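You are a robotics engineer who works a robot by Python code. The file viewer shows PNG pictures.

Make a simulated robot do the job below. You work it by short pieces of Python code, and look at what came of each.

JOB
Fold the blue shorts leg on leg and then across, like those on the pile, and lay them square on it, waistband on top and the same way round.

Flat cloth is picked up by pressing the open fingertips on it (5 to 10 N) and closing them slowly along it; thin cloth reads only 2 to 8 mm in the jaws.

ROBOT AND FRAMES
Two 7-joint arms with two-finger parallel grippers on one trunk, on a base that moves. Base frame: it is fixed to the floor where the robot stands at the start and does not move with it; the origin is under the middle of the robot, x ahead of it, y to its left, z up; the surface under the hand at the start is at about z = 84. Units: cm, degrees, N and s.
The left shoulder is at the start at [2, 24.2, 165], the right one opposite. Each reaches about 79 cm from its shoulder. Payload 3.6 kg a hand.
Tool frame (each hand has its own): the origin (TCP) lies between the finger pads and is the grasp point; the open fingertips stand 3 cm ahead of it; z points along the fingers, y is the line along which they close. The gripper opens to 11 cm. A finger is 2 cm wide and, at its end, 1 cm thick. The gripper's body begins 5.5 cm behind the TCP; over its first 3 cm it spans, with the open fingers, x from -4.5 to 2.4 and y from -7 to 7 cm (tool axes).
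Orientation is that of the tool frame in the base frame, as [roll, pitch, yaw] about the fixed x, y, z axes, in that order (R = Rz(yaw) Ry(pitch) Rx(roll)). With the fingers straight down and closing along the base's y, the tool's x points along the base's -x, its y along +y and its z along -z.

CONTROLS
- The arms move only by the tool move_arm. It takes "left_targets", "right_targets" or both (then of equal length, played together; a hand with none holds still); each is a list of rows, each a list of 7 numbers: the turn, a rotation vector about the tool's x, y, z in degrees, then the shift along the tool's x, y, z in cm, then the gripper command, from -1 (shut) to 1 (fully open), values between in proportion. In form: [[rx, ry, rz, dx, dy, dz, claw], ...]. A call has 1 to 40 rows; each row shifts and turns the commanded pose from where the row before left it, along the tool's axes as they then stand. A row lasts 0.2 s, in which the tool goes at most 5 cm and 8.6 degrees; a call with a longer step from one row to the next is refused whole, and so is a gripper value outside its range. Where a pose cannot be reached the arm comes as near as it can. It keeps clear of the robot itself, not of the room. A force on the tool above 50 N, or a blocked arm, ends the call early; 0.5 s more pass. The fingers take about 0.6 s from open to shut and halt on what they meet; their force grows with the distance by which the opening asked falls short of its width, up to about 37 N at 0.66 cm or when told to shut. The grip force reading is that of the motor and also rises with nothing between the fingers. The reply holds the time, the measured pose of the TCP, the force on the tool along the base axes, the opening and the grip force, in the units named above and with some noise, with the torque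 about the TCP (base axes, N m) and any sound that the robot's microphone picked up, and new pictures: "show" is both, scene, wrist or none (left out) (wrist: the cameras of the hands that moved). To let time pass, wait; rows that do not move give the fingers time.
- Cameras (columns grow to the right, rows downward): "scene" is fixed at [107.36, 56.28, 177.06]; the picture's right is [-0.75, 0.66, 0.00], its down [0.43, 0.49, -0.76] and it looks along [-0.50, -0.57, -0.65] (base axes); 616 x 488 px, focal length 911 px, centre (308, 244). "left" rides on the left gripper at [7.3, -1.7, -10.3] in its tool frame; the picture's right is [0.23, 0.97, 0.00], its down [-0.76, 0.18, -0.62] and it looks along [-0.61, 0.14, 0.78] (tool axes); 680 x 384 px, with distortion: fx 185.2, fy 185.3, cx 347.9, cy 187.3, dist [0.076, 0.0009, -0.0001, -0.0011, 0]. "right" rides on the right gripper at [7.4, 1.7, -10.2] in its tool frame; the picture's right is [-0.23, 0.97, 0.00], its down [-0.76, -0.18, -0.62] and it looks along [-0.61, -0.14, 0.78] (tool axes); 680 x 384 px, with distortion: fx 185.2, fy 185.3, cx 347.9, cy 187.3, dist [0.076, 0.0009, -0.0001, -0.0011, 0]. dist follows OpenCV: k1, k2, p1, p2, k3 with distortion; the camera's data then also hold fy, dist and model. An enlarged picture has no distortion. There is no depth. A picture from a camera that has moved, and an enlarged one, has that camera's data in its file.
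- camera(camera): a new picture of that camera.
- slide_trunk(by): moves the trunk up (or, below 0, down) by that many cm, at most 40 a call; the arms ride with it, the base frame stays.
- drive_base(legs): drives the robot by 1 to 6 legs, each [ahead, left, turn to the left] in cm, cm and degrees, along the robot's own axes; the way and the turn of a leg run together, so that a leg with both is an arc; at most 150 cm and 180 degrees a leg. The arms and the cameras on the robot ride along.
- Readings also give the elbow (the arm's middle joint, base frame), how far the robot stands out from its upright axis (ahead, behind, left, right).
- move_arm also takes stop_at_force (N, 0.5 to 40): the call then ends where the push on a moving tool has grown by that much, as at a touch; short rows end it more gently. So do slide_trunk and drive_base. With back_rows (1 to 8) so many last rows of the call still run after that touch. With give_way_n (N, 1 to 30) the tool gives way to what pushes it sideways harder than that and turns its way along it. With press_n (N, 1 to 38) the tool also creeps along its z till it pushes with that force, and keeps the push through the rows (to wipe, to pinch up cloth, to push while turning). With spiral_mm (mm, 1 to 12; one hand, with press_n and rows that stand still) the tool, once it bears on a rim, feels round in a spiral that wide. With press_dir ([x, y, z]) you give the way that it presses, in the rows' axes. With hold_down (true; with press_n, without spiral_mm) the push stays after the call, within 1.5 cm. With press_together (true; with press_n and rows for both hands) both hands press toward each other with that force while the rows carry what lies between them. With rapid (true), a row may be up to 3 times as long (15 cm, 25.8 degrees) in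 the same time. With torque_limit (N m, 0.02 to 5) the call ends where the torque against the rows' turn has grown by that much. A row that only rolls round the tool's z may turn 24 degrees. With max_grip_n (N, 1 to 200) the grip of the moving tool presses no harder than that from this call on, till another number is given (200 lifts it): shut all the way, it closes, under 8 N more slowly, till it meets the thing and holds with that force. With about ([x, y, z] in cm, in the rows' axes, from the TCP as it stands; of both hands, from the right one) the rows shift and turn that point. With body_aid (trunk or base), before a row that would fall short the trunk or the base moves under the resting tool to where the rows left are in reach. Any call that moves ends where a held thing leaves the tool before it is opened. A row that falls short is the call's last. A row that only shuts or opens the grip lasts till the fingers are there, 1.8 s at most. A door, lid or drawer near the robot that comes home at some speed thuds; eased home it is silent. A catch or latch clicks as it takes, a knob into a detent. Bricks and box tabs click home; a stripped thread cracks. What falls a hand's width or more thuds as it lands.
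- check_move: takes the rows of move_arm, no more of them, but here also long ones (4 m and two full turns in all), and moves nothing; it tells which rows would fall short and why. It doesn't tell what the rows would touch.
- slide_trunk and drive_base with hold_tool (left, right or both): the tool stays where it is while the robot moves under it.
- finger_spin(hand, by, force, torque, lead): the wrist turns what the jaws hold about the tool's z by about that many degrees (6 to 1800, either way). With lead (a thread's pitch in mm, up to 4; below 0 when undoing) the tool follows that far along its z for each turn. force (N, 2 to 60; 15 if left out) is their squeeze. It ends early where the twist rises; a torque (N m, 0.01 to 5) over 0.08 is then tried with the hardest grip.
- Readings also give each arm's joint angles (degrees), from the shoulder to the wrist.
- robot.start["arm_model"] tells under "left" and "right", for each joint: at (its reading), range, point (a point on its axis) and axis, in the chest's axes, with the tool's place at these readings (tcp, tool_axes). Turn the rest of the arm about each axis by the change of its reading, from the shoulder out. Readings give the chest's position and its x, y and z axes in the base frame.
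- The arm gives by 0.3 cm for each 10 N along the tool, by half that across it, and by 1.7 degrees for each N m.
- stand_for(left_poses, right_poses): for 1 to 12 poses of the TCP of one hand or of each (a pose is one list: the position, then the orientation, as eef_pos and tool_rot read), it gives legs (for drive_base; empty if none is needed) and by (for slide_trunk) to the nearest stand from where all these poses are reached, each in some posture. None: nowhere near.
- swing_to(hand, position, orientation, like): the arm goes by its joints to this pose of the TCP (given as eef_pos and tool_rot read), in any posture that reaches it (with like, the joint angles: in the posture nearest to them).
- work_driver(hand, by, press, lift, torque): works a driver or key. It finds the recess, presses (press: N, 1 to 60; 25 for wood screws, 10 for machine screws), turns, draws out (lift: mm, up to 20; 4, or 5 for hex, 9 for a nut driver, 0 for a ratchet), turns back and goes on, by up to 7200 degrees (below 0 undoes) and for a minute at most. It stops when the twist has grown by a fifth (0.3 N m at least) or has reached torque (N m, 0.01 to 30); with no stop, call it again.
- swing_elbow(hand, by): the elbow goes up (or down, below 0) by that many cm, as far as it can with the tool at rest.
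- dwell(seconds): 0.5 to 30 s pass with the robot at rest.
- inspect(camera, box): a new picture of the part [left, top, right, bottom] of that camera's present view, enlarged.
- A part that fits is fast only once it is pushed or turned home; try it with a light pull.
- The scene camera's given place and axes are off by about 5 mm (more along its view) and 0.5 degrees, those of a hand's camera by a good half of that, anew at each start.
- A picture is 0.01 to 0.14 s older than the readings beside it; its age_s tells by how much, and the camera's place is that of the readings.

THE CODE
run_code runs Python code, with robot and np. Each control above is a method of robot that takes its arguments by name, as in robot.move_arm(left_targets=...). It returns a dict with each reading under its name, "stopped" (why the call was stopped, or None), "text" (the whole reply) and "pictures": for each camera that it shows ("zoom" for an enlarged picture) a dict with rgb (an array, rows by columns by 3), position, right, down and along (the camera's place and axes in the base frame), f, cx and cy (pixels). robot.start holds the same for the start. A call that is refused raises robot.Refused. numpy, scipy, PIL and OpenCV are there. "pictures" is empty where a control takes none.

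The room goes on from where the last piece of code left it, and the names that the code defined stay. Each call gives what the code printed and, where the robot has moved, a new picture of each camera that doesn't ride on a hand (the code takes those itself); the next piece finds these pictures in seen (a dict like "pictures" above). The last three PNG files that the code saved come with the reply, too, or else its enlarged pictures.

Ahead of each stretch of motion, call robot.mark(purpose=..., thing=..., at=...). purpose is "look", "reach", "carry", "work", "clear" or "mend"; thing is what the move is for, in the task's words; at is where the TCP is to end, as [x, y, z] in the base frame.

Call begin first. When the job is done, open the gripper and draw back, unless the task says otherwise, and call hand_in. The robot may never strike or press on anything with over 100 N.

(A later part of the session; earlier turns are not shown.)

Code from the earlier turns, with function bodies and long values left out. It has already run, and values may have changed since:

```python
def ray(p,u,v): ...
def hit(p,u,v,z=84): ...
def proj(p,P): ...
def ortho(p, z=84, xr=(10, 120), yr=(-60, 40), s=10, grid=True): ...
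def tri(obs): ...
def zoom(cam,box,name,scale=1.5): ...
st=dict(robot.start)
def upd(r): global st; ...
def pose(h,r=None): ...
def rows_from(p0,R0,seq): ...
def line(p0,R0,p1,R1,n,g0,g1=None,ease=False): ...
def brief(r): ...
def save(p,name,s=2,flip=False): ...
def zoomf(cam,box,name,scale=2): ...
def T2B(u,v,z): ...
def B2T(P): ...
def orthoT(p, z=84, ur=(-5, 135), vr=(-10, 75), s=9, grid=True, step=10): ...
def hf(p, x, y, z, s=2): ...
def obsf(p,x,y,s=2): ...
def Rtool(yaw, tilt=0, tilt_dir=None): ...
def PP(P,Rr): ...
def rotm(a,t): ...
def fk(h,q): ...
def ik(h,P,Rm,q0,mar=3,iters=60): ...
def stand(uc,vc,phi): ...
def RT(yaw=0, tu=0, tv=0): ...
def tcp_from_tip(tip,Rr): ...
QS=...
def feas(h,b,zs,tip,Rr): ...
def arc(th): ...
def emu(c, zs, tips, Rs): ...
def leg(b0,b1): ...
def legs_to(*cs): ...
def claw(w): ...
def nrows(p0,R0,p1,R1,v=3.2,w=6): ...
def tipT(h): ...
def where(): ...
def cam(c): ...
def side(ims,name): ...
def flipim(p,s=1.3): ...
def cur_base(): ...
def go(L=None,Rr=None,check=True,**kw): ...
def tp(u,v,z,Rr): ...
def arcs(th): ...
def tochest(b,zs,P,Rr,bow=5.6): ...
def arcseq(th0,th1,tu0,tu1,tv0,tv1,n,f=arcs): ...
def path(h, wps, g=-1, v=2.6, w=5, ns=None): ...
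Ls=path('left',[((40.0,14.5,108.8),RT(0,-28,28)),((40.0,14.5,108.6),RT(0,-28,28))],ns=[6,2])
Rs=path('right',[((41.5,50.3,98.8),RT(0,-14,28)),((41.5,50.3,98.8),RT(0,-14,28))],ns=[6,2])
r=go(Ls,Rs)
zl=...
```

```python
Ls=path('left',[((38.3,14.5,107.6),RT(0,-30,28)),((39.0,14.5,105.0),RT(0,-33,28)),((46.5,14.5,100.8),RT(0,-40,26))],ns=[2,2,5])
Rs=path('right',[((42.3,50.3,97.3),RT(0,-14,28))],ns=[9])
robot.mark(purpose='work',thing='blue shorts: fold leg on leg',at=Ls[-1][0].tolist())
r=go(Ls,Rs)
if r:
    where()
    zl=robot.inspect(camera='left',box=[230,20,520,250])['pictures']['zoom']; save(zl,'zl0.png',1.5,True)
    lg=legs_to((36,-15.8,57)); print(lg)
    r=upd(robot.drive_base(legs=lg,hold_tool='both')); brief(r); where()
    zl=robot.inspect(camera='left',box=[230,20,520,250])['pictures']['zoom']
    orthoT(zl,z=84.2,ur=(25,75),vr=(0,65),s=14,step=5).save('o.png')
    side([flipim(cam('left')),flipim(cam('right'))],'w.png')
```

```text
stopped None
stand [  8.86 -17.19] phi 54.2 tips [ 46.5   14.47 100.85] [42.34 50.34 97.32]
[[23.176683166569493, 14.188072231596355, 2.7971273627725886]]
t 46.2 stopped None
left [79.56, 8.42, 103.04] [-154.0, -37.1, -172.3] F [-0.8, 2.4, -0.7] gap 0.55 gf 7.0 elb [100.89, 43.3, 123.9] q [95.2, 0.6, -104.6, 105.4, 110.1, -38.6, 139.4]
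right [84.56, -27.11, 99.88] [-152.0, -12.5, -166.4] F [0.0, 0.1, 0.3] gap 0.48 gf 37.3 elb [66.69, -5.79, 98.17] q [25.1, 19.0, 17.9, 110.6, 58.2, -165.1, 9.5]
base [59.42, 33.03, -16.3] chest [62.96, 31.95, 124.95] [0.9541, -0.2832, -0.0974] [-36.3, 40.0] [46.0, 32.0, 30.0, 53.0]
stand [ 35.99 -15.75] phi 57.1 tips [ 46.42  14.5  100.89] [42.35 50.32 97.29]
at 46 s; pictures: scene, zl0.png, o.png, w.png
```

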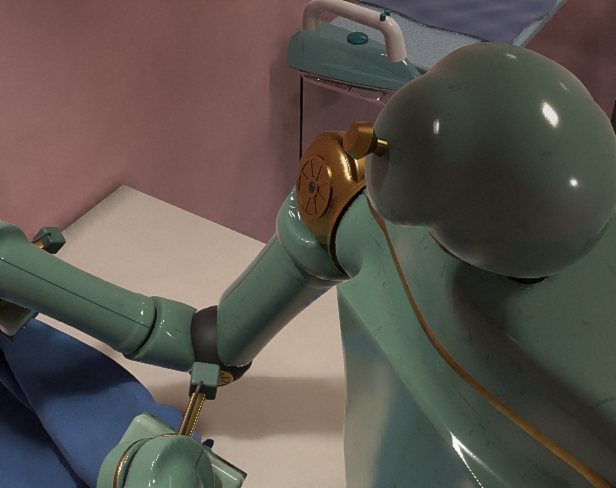

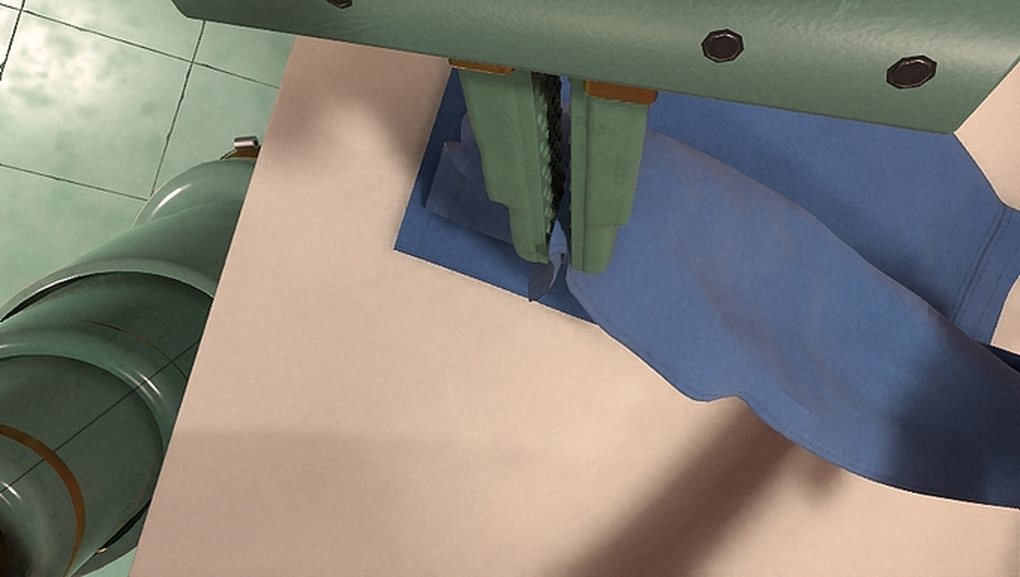

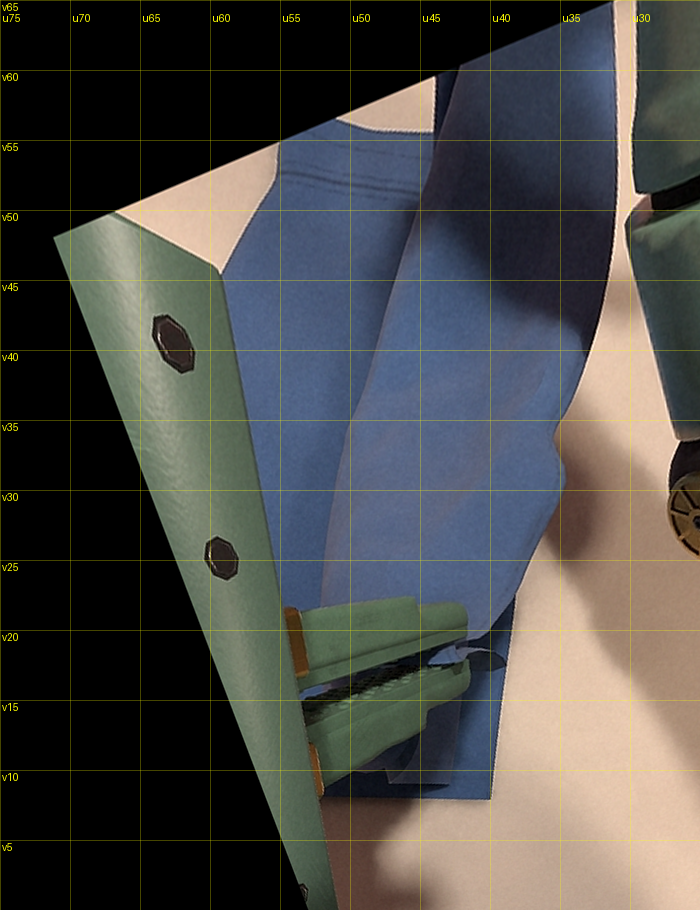

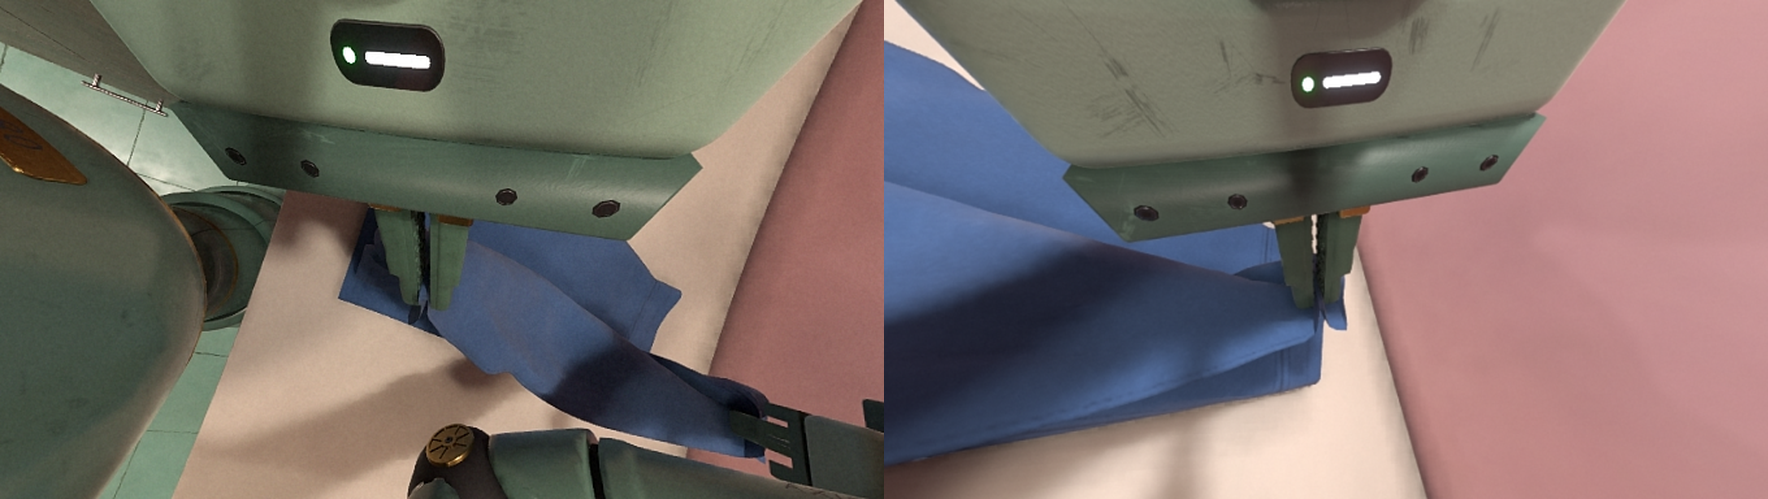

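```python
BOX=np.array([[x,y,z] for x in(-4.5,2.4) for y in(-7,7) for z in(-5.5,-12)])
def clear(seq): return round(min((p+Rr.apply(BOX))[:,2].min() for p,Rr,g in seq),1)
Ls=path('left',[((54.5,14.5,95.0),RT(0,-50,22)),((62.5,14.5,88.5),RT(0,-56,15))],ns=[6,6])
Rs=path('right',[((47.0,50.3,93.5),RT(0,-35,25)),((50.0,50.3,88.5),RT(0,-50,22))],ns=[6,6])
print(clear(Ls),clear(Rs))
robot.mark(purpose='work',thing='blue shorts: fold leg on leg',at=Ls[-1][0].tolist())
r=go(Ls,Rs,show='wrist')
if r:
    brief(r); where(); save(r['pictures']['left'],'l.png',2,True); save(r['pictures']['right'],'r.png',2,True)
    side([orthoT(r['pictures'][c],z=84.6,ur=(25,75),vr=(0,65),s=14,step=5) for c in('left','right')],'o.png')
```

```text
88.5 88.7
stopped None
t 49.8 stopped None
left [95.83, 12.59, 90.13] [-165.0, -55.2, -171.2] F [0.1, 1.9, -0.9] gap 0.55 gf 7.0 elb [96.6, 44.11, 108.99] q [64.1, -0.2, -80.6, 48.7, 146.7, -95.4, 98.7]
right [93.62, -25.02, 90.38] [-158.1, -48.0, -173.3] F [-0.6, 0.1, 0.5] gap 0.44 gf 36.7 elb [79.78, -4.2, 106.21] q [52.9, 10.7, -0.6, 40.0, 19.9, -146.4, 9.3]
base [59.41, 33.03, -16.3] chest [62.96, 31.98, 124.98] [0.9541, -0.2832, -0.0972] [-36.3, 40.0] [64.0, 32.0, 30.0, 49.0]
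stand [ 35.99 -15.77] phi 57.1 tips [62.55 14.49 88.48] [50.05 50.25 88.52]
at 50 s; pictures: scene, l.png, r.png, o.png
```

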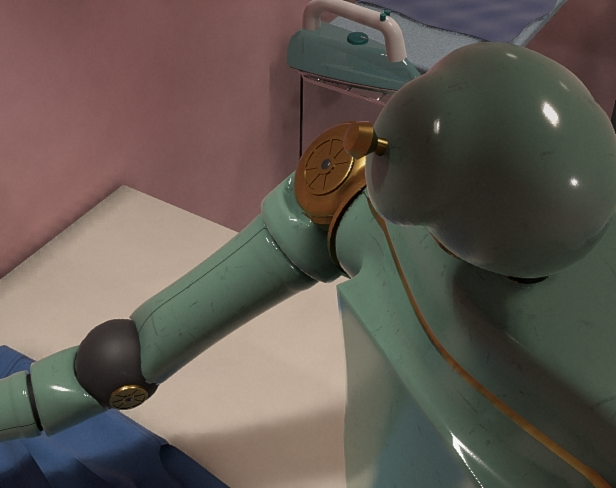

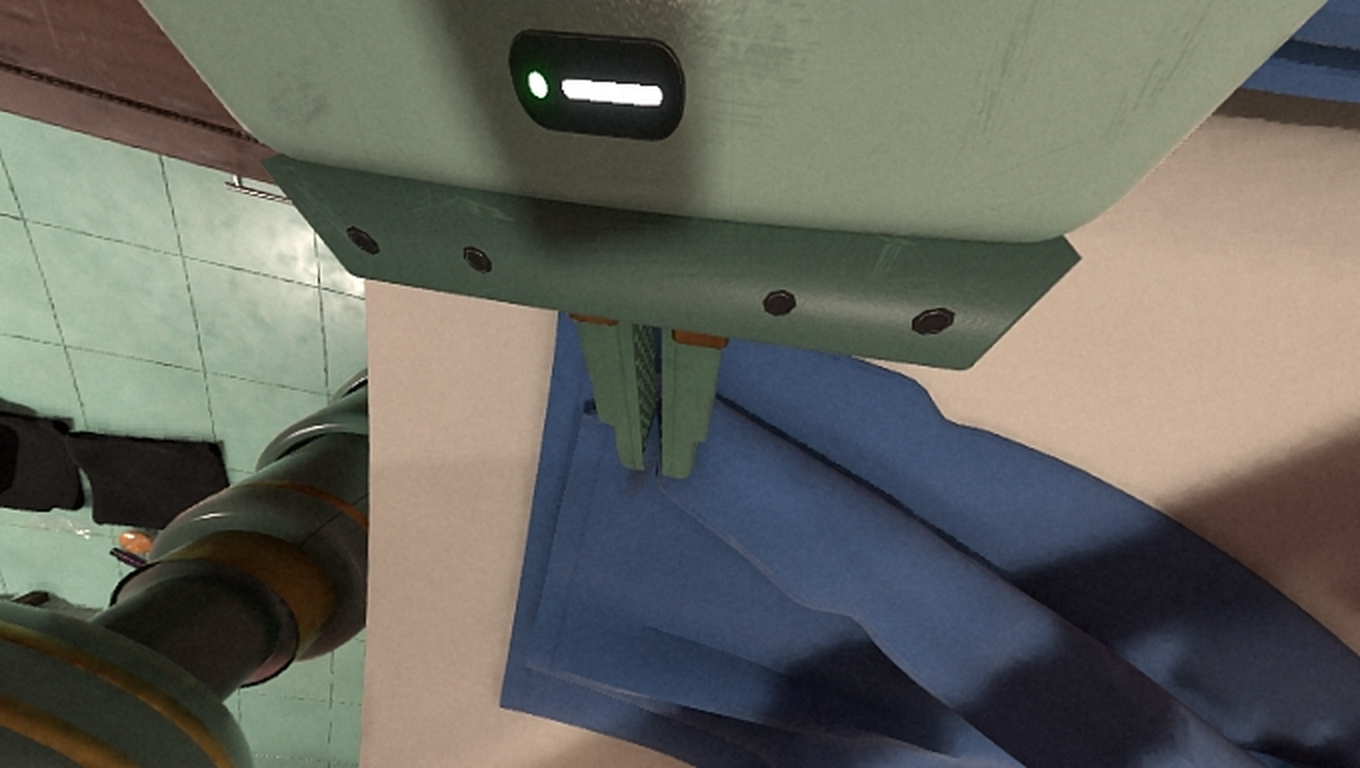

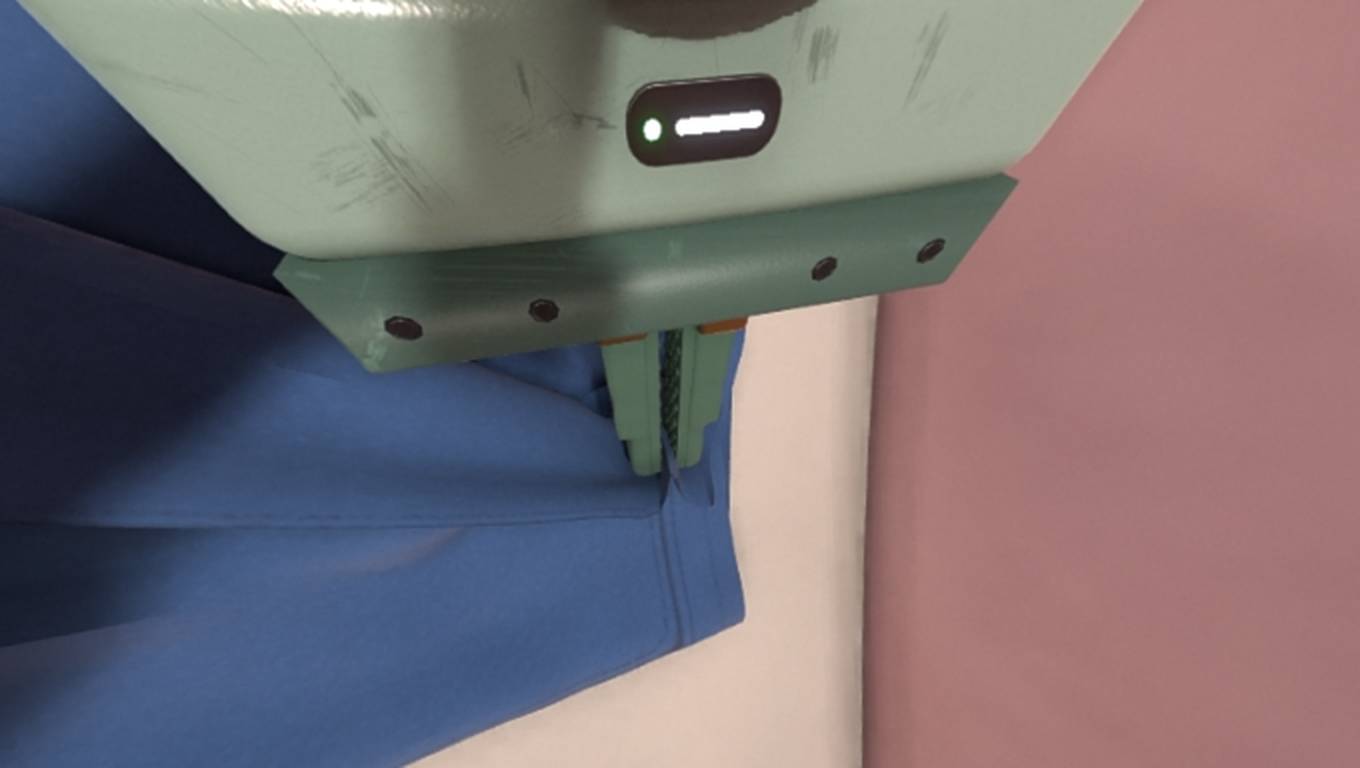

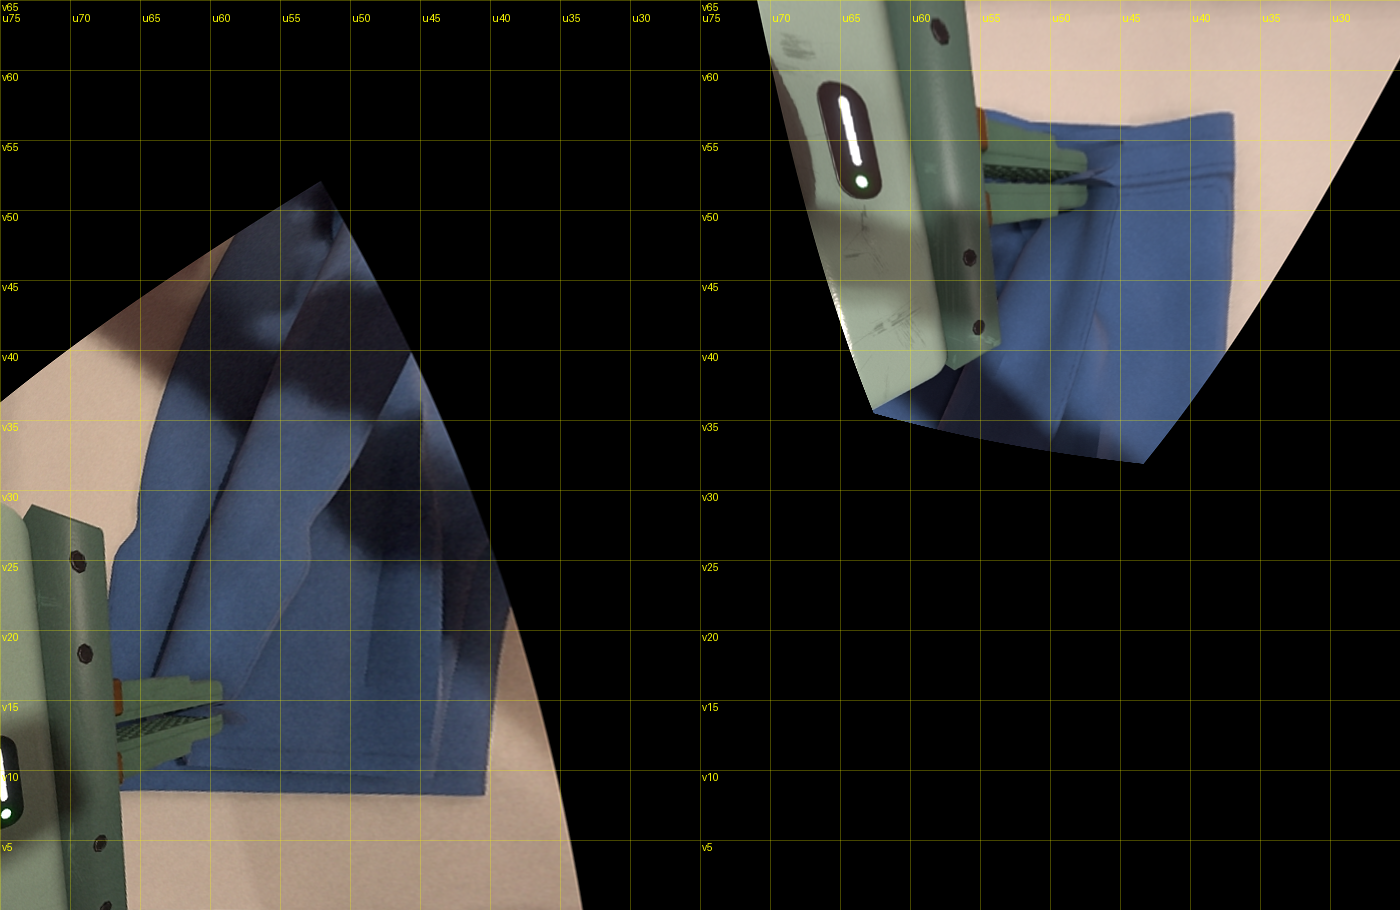

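```python
def gam(p,g=0.7):
    q=dict(p); q['rgb']=np.clip((p['rgb']/255.)**g*255*1.15,0,255).astype(np.uint8); return q
def Z(c,box): return robot.inspect(camera=c,box=[int(b) for b in box])['pictures']['zoom']
save(gam(Z('left',[150,0,450,200])),'a.png',2,True)
save(gam(Z('scene',[0,300,260,488])),'b.png',2)
save(gam(Z('right',[280,0,680,260])),'c.png',2,True)
```

```text
at 50 s; pictures: a.png, b.png, c.png
```

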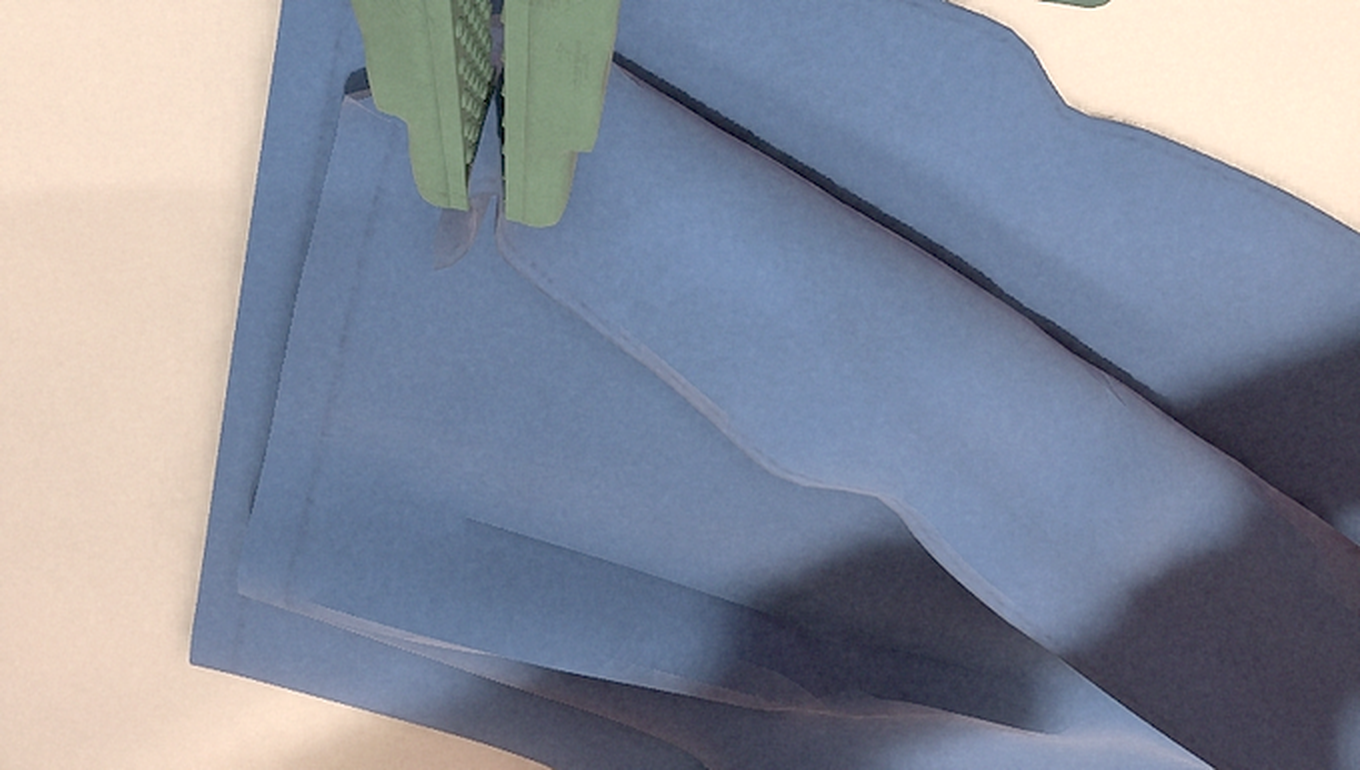

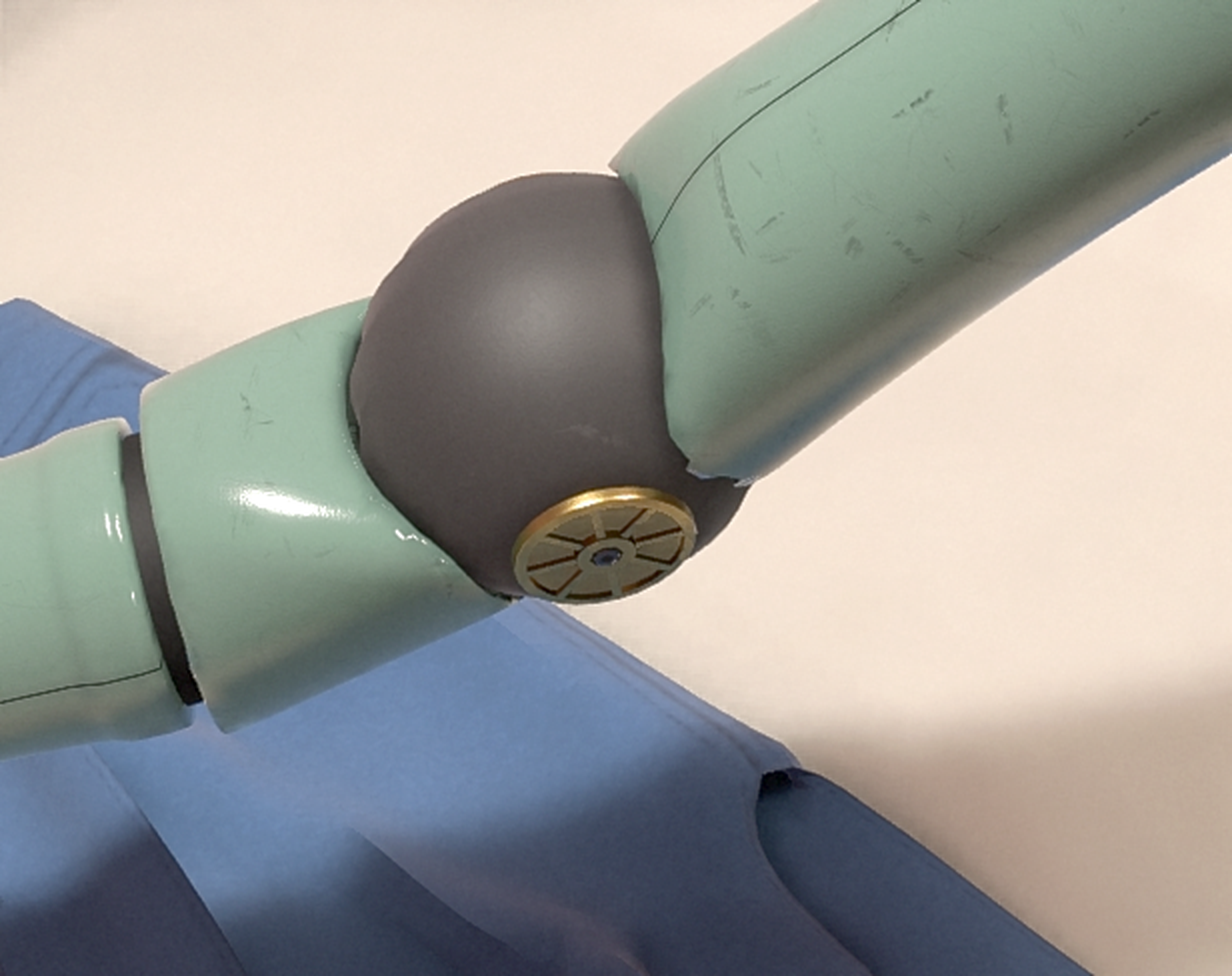

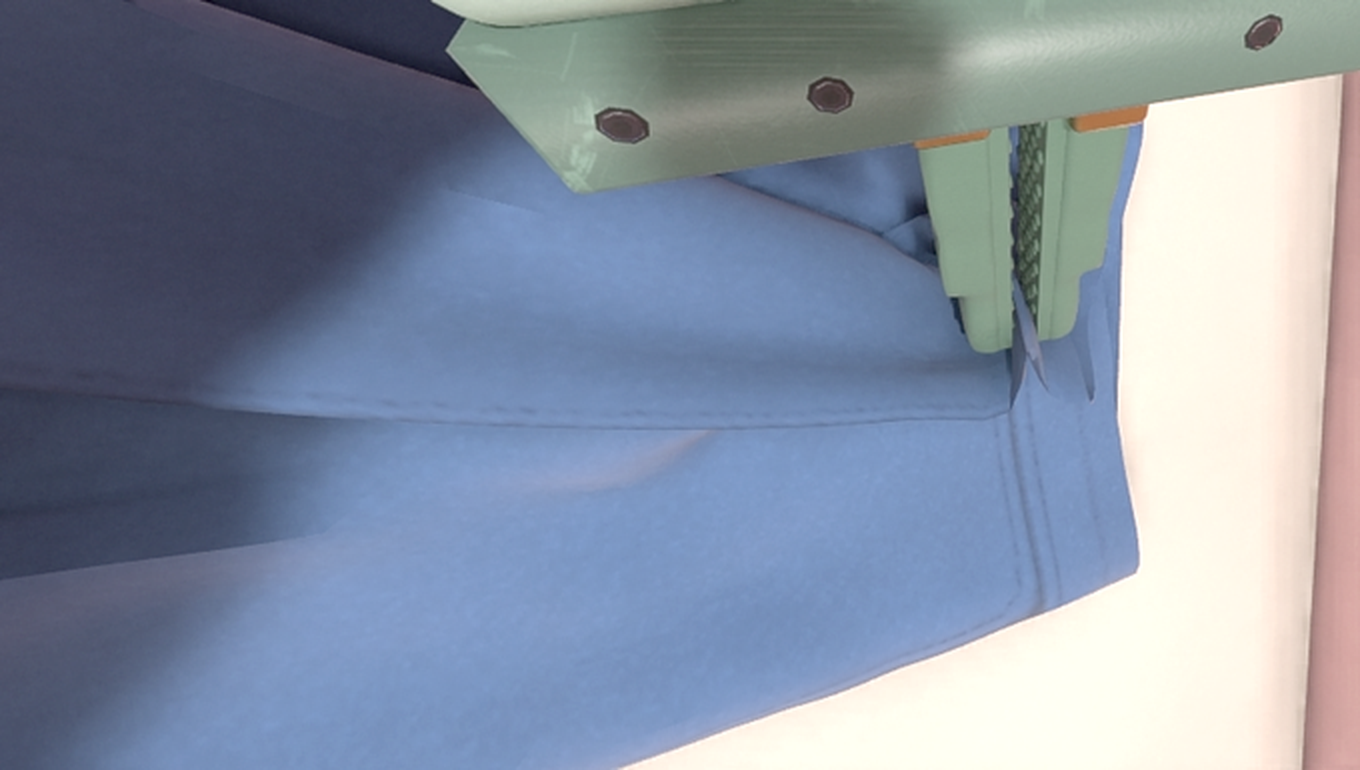

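```python
g1=claw(5)
Ls=path('left',[((64.5,14.2,87.5),RT(0,-62,10),-1),((65.5,13.0,87.3),RT(0,-62,10),g1),((71,12.5,93.5),RT(0,-50,10),g1)],ns=[4,6,4])
Rs=path('right',[((52.8,50.3,87.6),RT(0,-50,22),-1),((53.3,51.3,87.4),RT(0,-48,22),g1),((57,49.5,95),RT(0,-30,25),g1)],ns=[4,6,4])
print(clear(Ls),clear(Rs))
robot.mark(purpose='work',thing='blue shorts: lay the leg down and let go',at=Ls[9][0].tolist())
r=go(Ls[:10],Rs[:10],show='wrist')
if r:
    brief(r); where(); save(gam(r['pictures']['left']),'l.png',2,True); save(gam(r['pictures']['right']),'r.png',2,True)
```

```text
86.7 87.8
NOT MOVED: left hand would fall short: row 4 (row 4: the arm is stretched; short by 0.4 cm and 1.0 degrees; the last pose is in reach with the trunk moved by -10.0 cm; with body_aid the robot looks for a place from which the rows are in reach)
right hand would fall short: row 4, 9 (row 4: the arm is stretched; short by 0.4 cm and 0.0 degrees; the last pose is in reach with the trunk moved by -10.0 cm; with body_aid the robot looks for a place from which the rows are in reach)
at 50 s; pictures: scene
```

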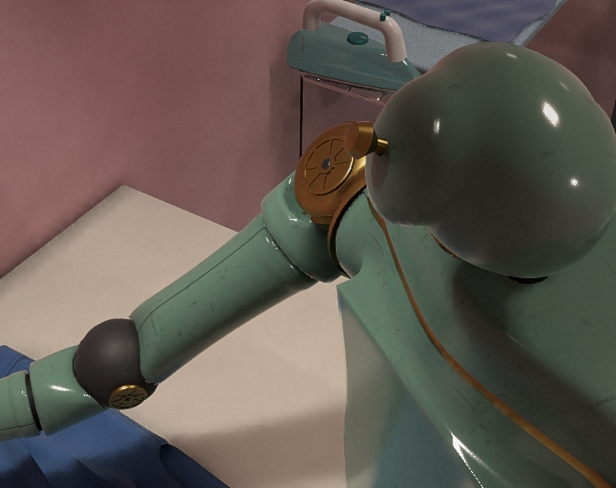

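```python
Ls=path('left',[((64.3,14.2,87.7),RT(0,-56,17),-1),((65.0,13.0,87.6),RT(0,-56,17),g1)],ns=[4,6])
Rs=path('right',[((52.6,50.3,87.9),RT(0,-46,24),-1),((53.0,51.2,87.8),RT(0,-44,25),g1)],ns=[4,6])
print(clear(Ls),clear(Rs))
robot.mark(purpose='work',thing='blue shorts: lay the leg down and let go',at=Ls[9][0].tolist())
r=go(Ls,Rs,show='wrist')
if r:
    brief(r); where(); save(gam(r['pictures']['left']),'l.png',2,True); save(gam(r['pictures']['right']),'r.png',2,True)
```

```text
87.4 88.4
stopped None
t 52.6 stopped None
left [97.7, 14.76, 89.26] [-163.0, -54.6, -172.7] F [0.6, 2.7, -0.8] gap 5.03 gf 0.0 elb [96.6, 45.49, 108.1] q [62.1, 2.1, -76.0, 48.0, 144.4, -99.1, 97.4]
right [96.41, -25.03, 89.86] [-154.9, -41.5, -173.4] F [-0.8, -0.8, 0.3] gap 5.03 gf 0.0 elb [80.39, -4.47, 107.09] q [55.1, 11.3, -5.8, 37.7, 19.3, -136.1, 7.3]
base [59.41, 33.03, -16.3] chest [62.99, 31.98, 124.98] [0.9541, -0.2832, -0.0975] [-36.3, 40.0] [65.0, 32.0, 30.0, 50.0]
stand [ 36.02 -15.77] phi 57.1 tips [64.97 12.98 87.6 ] [52.96 51.24 87.83]
at 53 s; pictures: scene, l.png, r.png
```

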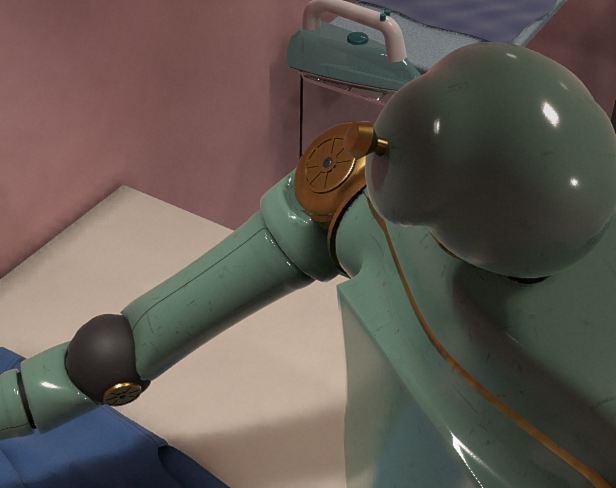

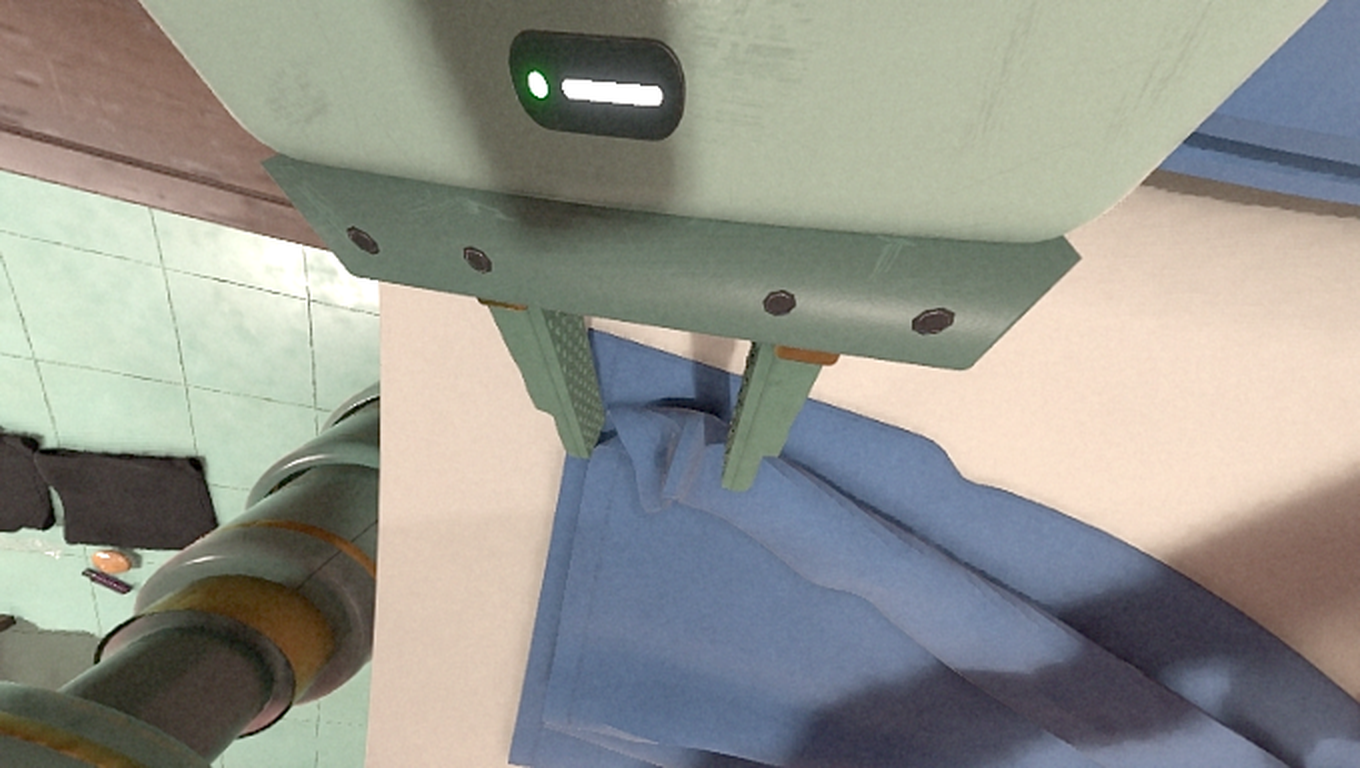

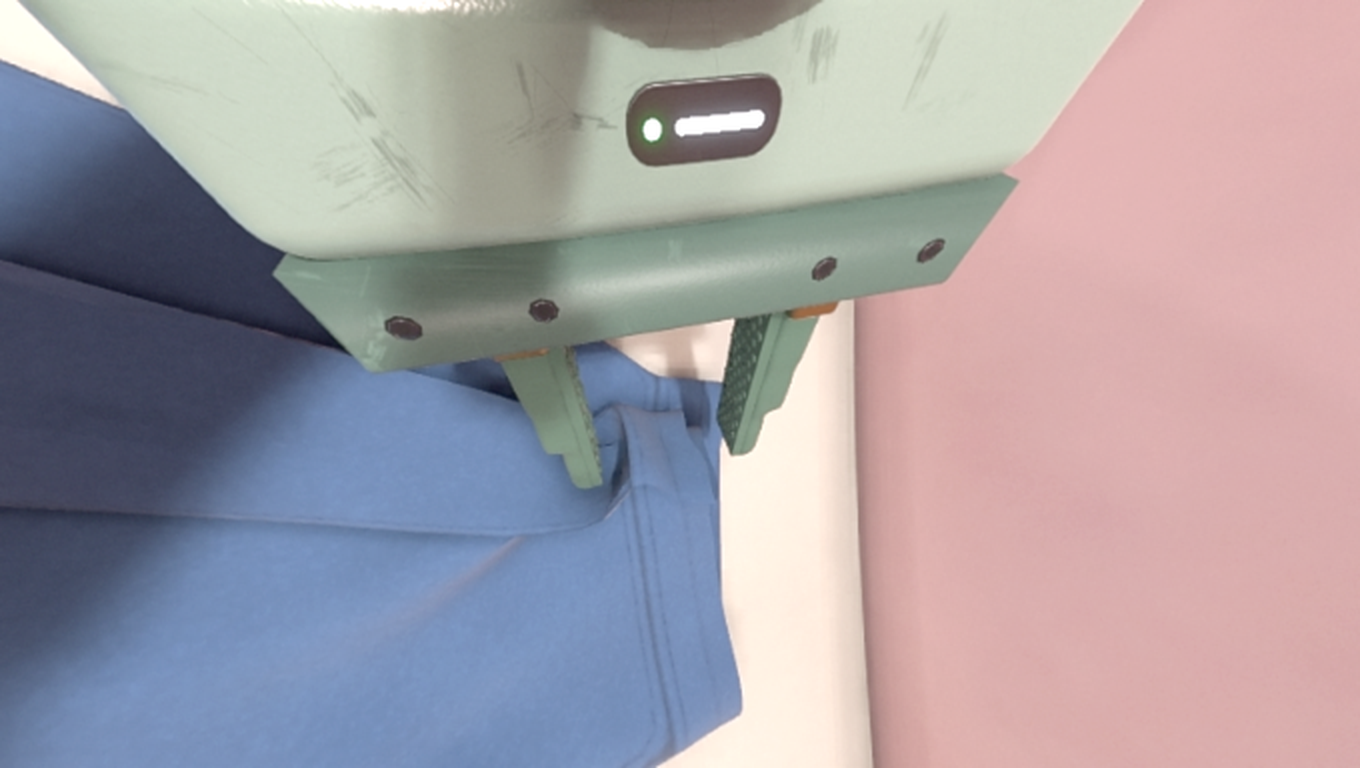

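```python
Ls=path('left',[((65.5,14,92.5),RT(0,-45,15),claw(6)),((55,19,95),RT(0,-5,12),claw(10))],g=g1,ns=[3,8])
Rs=path('right',[((53,50,93),RT(0,-35,22),claw(6)),((45,44,95),RT(0,0,0),claw(10))],g=g1,ns=[3,8])
print(clear(Ls),clear(Rs))
robot.mark(purpose='mend',thing='blue shorts: curled side edge',at=Ls[-1][0].tolist())
r=go(Ls,Rs,show='wrist')
if r:
    brief(r); where(); L4,R4=r['pictures']['left'],r['pictures']['right']
    save(gam(L4,.85),'l.png',2,True); save(gam(R4,.85),'r.png',2,True)
    side([orthoT(p,z=84.8,ur=(30,78),vr=(0,65),s=14,step=5) for p in(L4,R4)],'o.png')
```

```text
89.6 90.6
NOT MOVED: left hand would fall short: row 10, 11 (row 10: the arm would meet the other arm; short by 0.9 cm and 2.0 degrees; another posture of the arm reaches the last pose; with body_aid the robot looks for a place from which the rows are in reach)
right hand would fall short: row 11 (row 11: the arm would meet the other arm; short by 0.8 cm and 3.0 degrees; another posture of the arm reaches the last pose; with body_aid the robot looks for a place from which the rows are in reach)
at 53 s; pictures: scene
```

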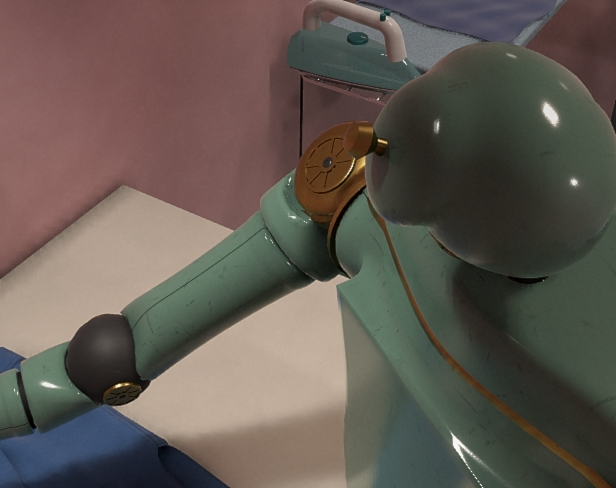

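```python
Ls=path('left',[((65.5,14,92.5),RT(0,-45,15),claw(6)),((58,17.5,95),RT(0,-12,10),claw(10))],g=g1,ns=[3,7])
Rs=path('right',[((53,50,93),RT(0,-35,22),claw(6)),((44,45,95),RT(0,0,0),claw(10))],g=g1,ns=[3,7])
robot.mark(purpose='mend',thing='blue shorts: curled side edge',at=Ls[-1][0].tolist())
r=go(Ls,Rs,show='wrist')
if r:
    brief(r); where(); L4,R4=r['pictures']['left'],r['pictures']['right']
    save(gam(L4,.85),'l.png',2,True); save(gam(R4,.85),'r.png',2,True)
    side([orthoT(p,z=84.8,ur=(30,78),vr=(0,65),s=14,step=5) for p in(L4,R4)],'o.png')
```

```text
stopped None
t 55.1 stopped None
left [90.62, 7.96, 97.93] [-170.1, -12.1, -164.5] F [-0.8, 0.8, -0.2] gap 10.03 gf 0.0 elb [99.0, 40.51, 118.7] q [84.8, -5.3, -93.9, 84.3, 109.0, -84.6, 146.8]
right [84.34, -23.05, 97.95] [-179.9, 0.5, -163.2] F [-0.1, -0.1, 0.2] gap 10.06 gf 0.0 elb [82.3, 3.5, 105.49] q [54.9, -8.8, 58.9, 104.1, 19.3, -160.0, -36.8]
base [59.41, 33.03, -16.3] chest [62.99, 31.98, 124.9] [0.9541, -0.2831, -0.0979] [-36.3, 40.0] [45.0, 32.0, 30.0, 52.0]
stand [ 36.   -15.77] phi 57.1 tips [58.08 17.51 95.04] [43.95 44.99 94.95]
at 55 s; pictures: scene, l.png, r.png, o.png
```

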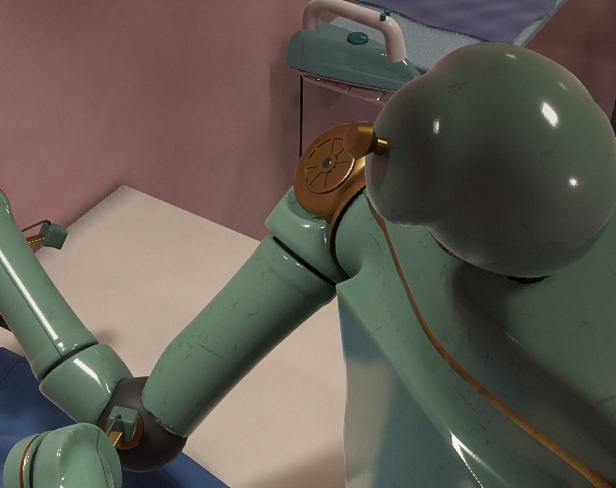

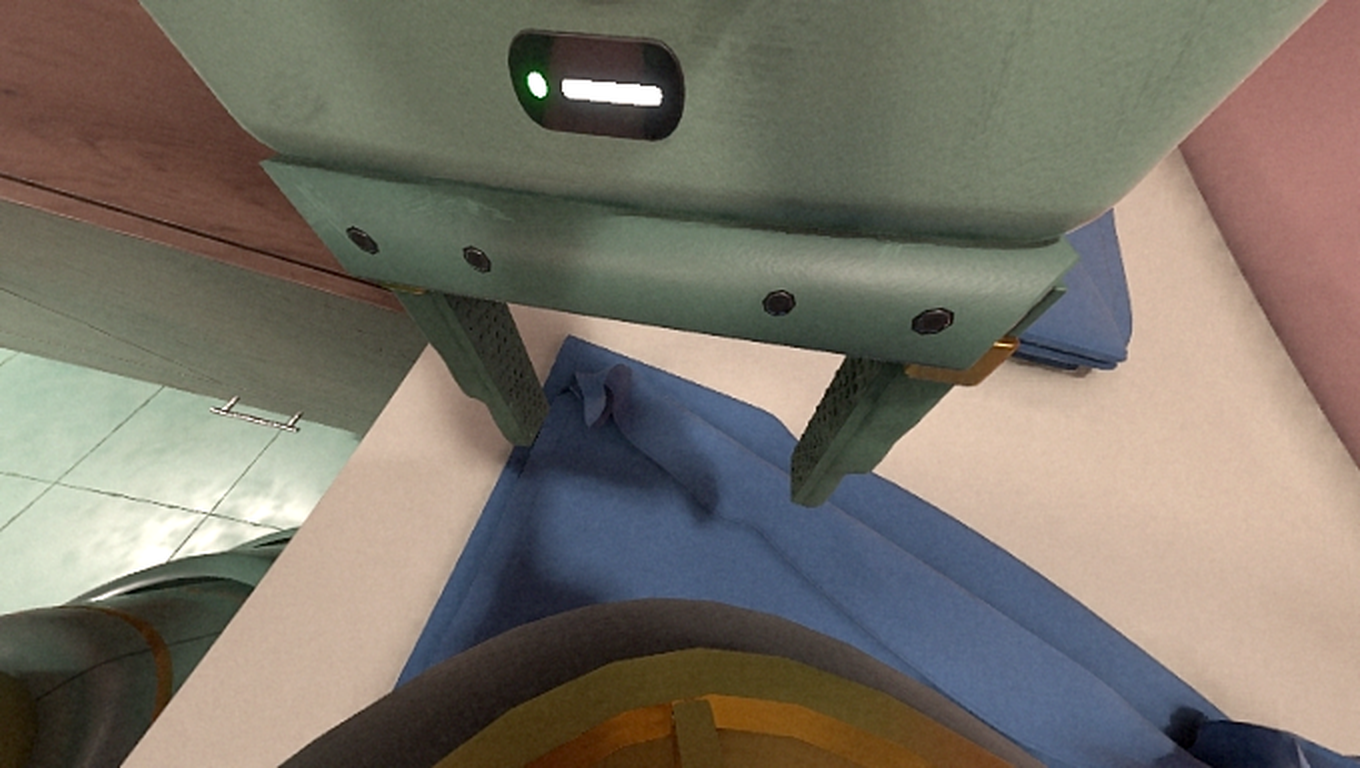

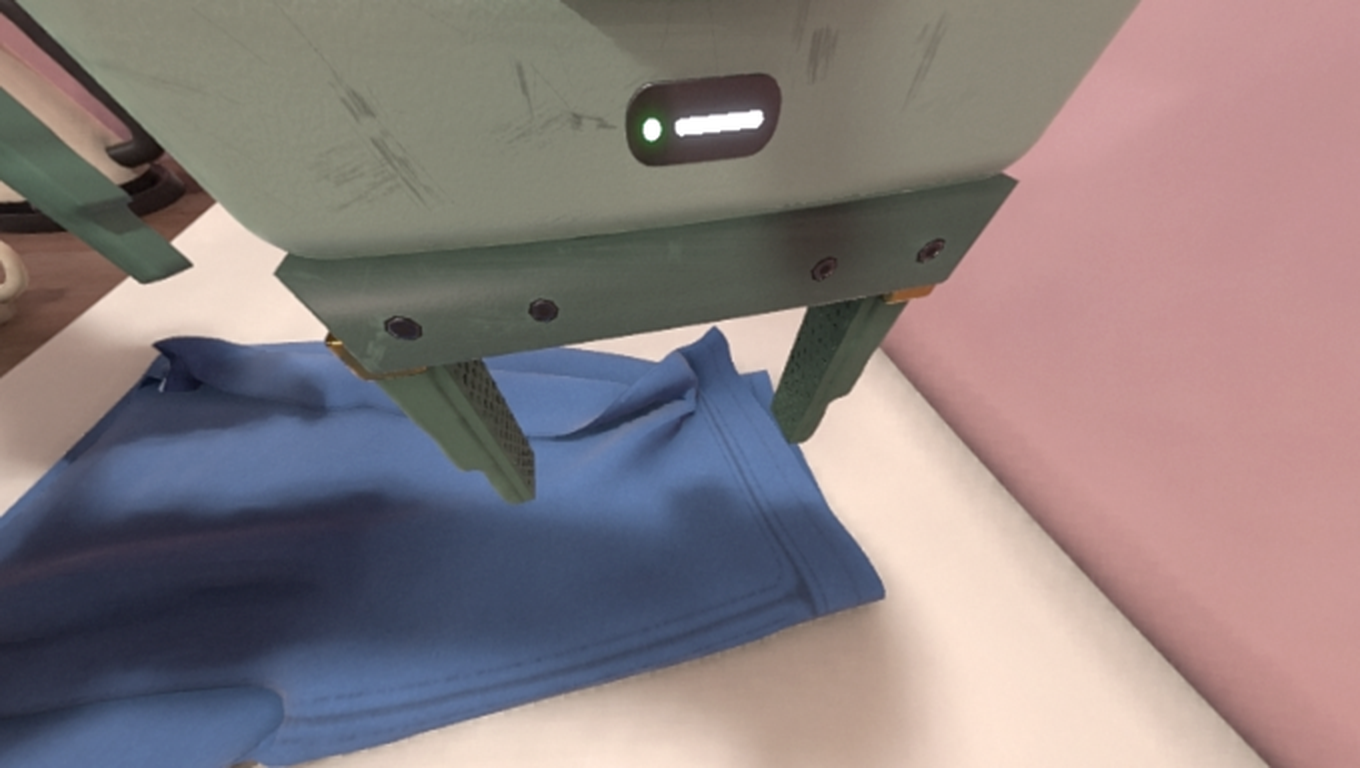

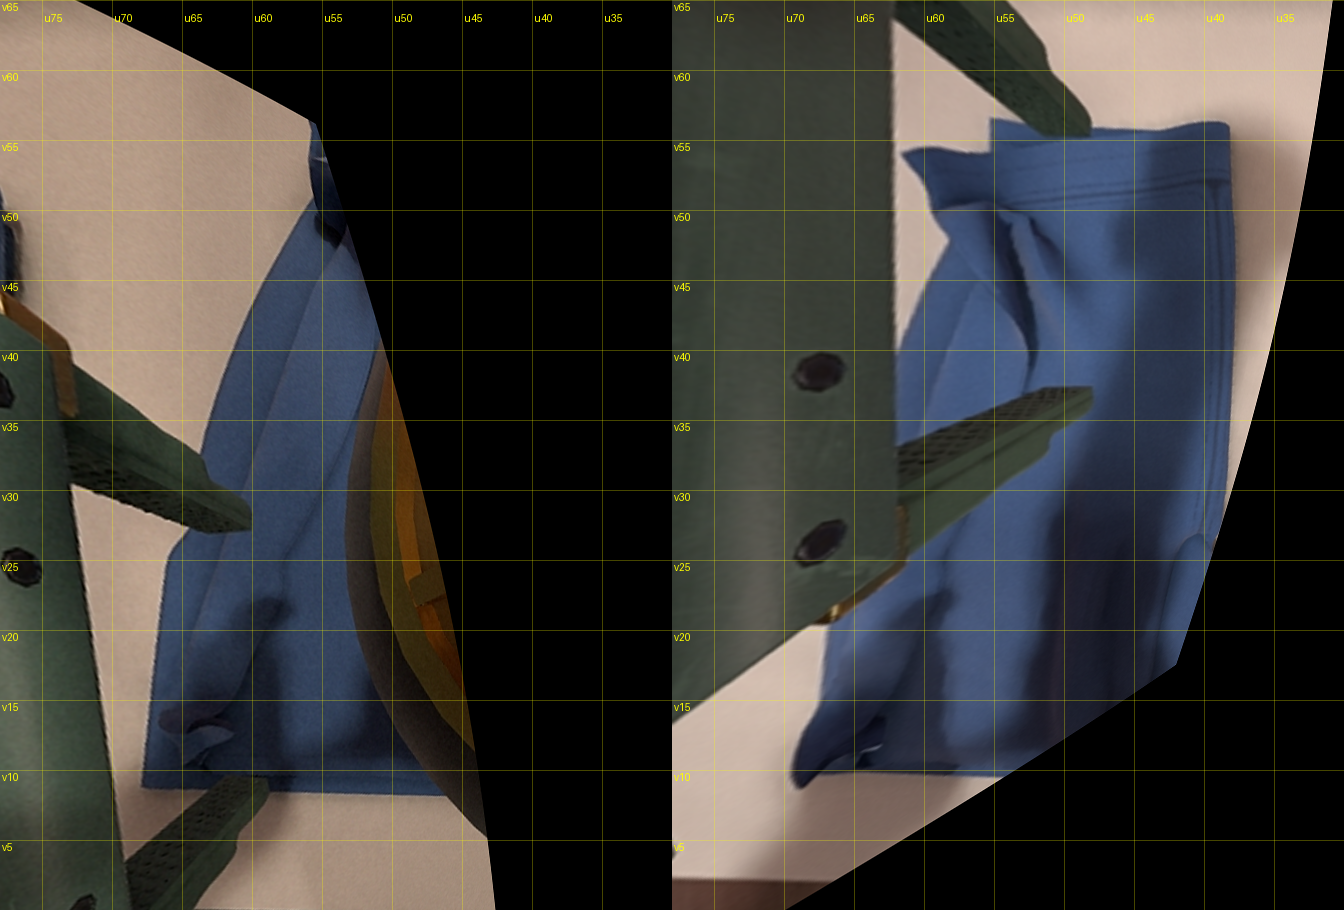

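```python
za=Z('left',[300,120,420,230]); save(gam(za,.7),'a.png',2,True)
zb=Z('right',[300,130,470,240]); save(gam(zb,.7),'b.png',2,True)
zc=Z('right',[470,140,630,240]); save(gam(zc,.7),'c.png',2,True)
```

```text
at 55 s; pictures: a.png, b.png, c.png
```

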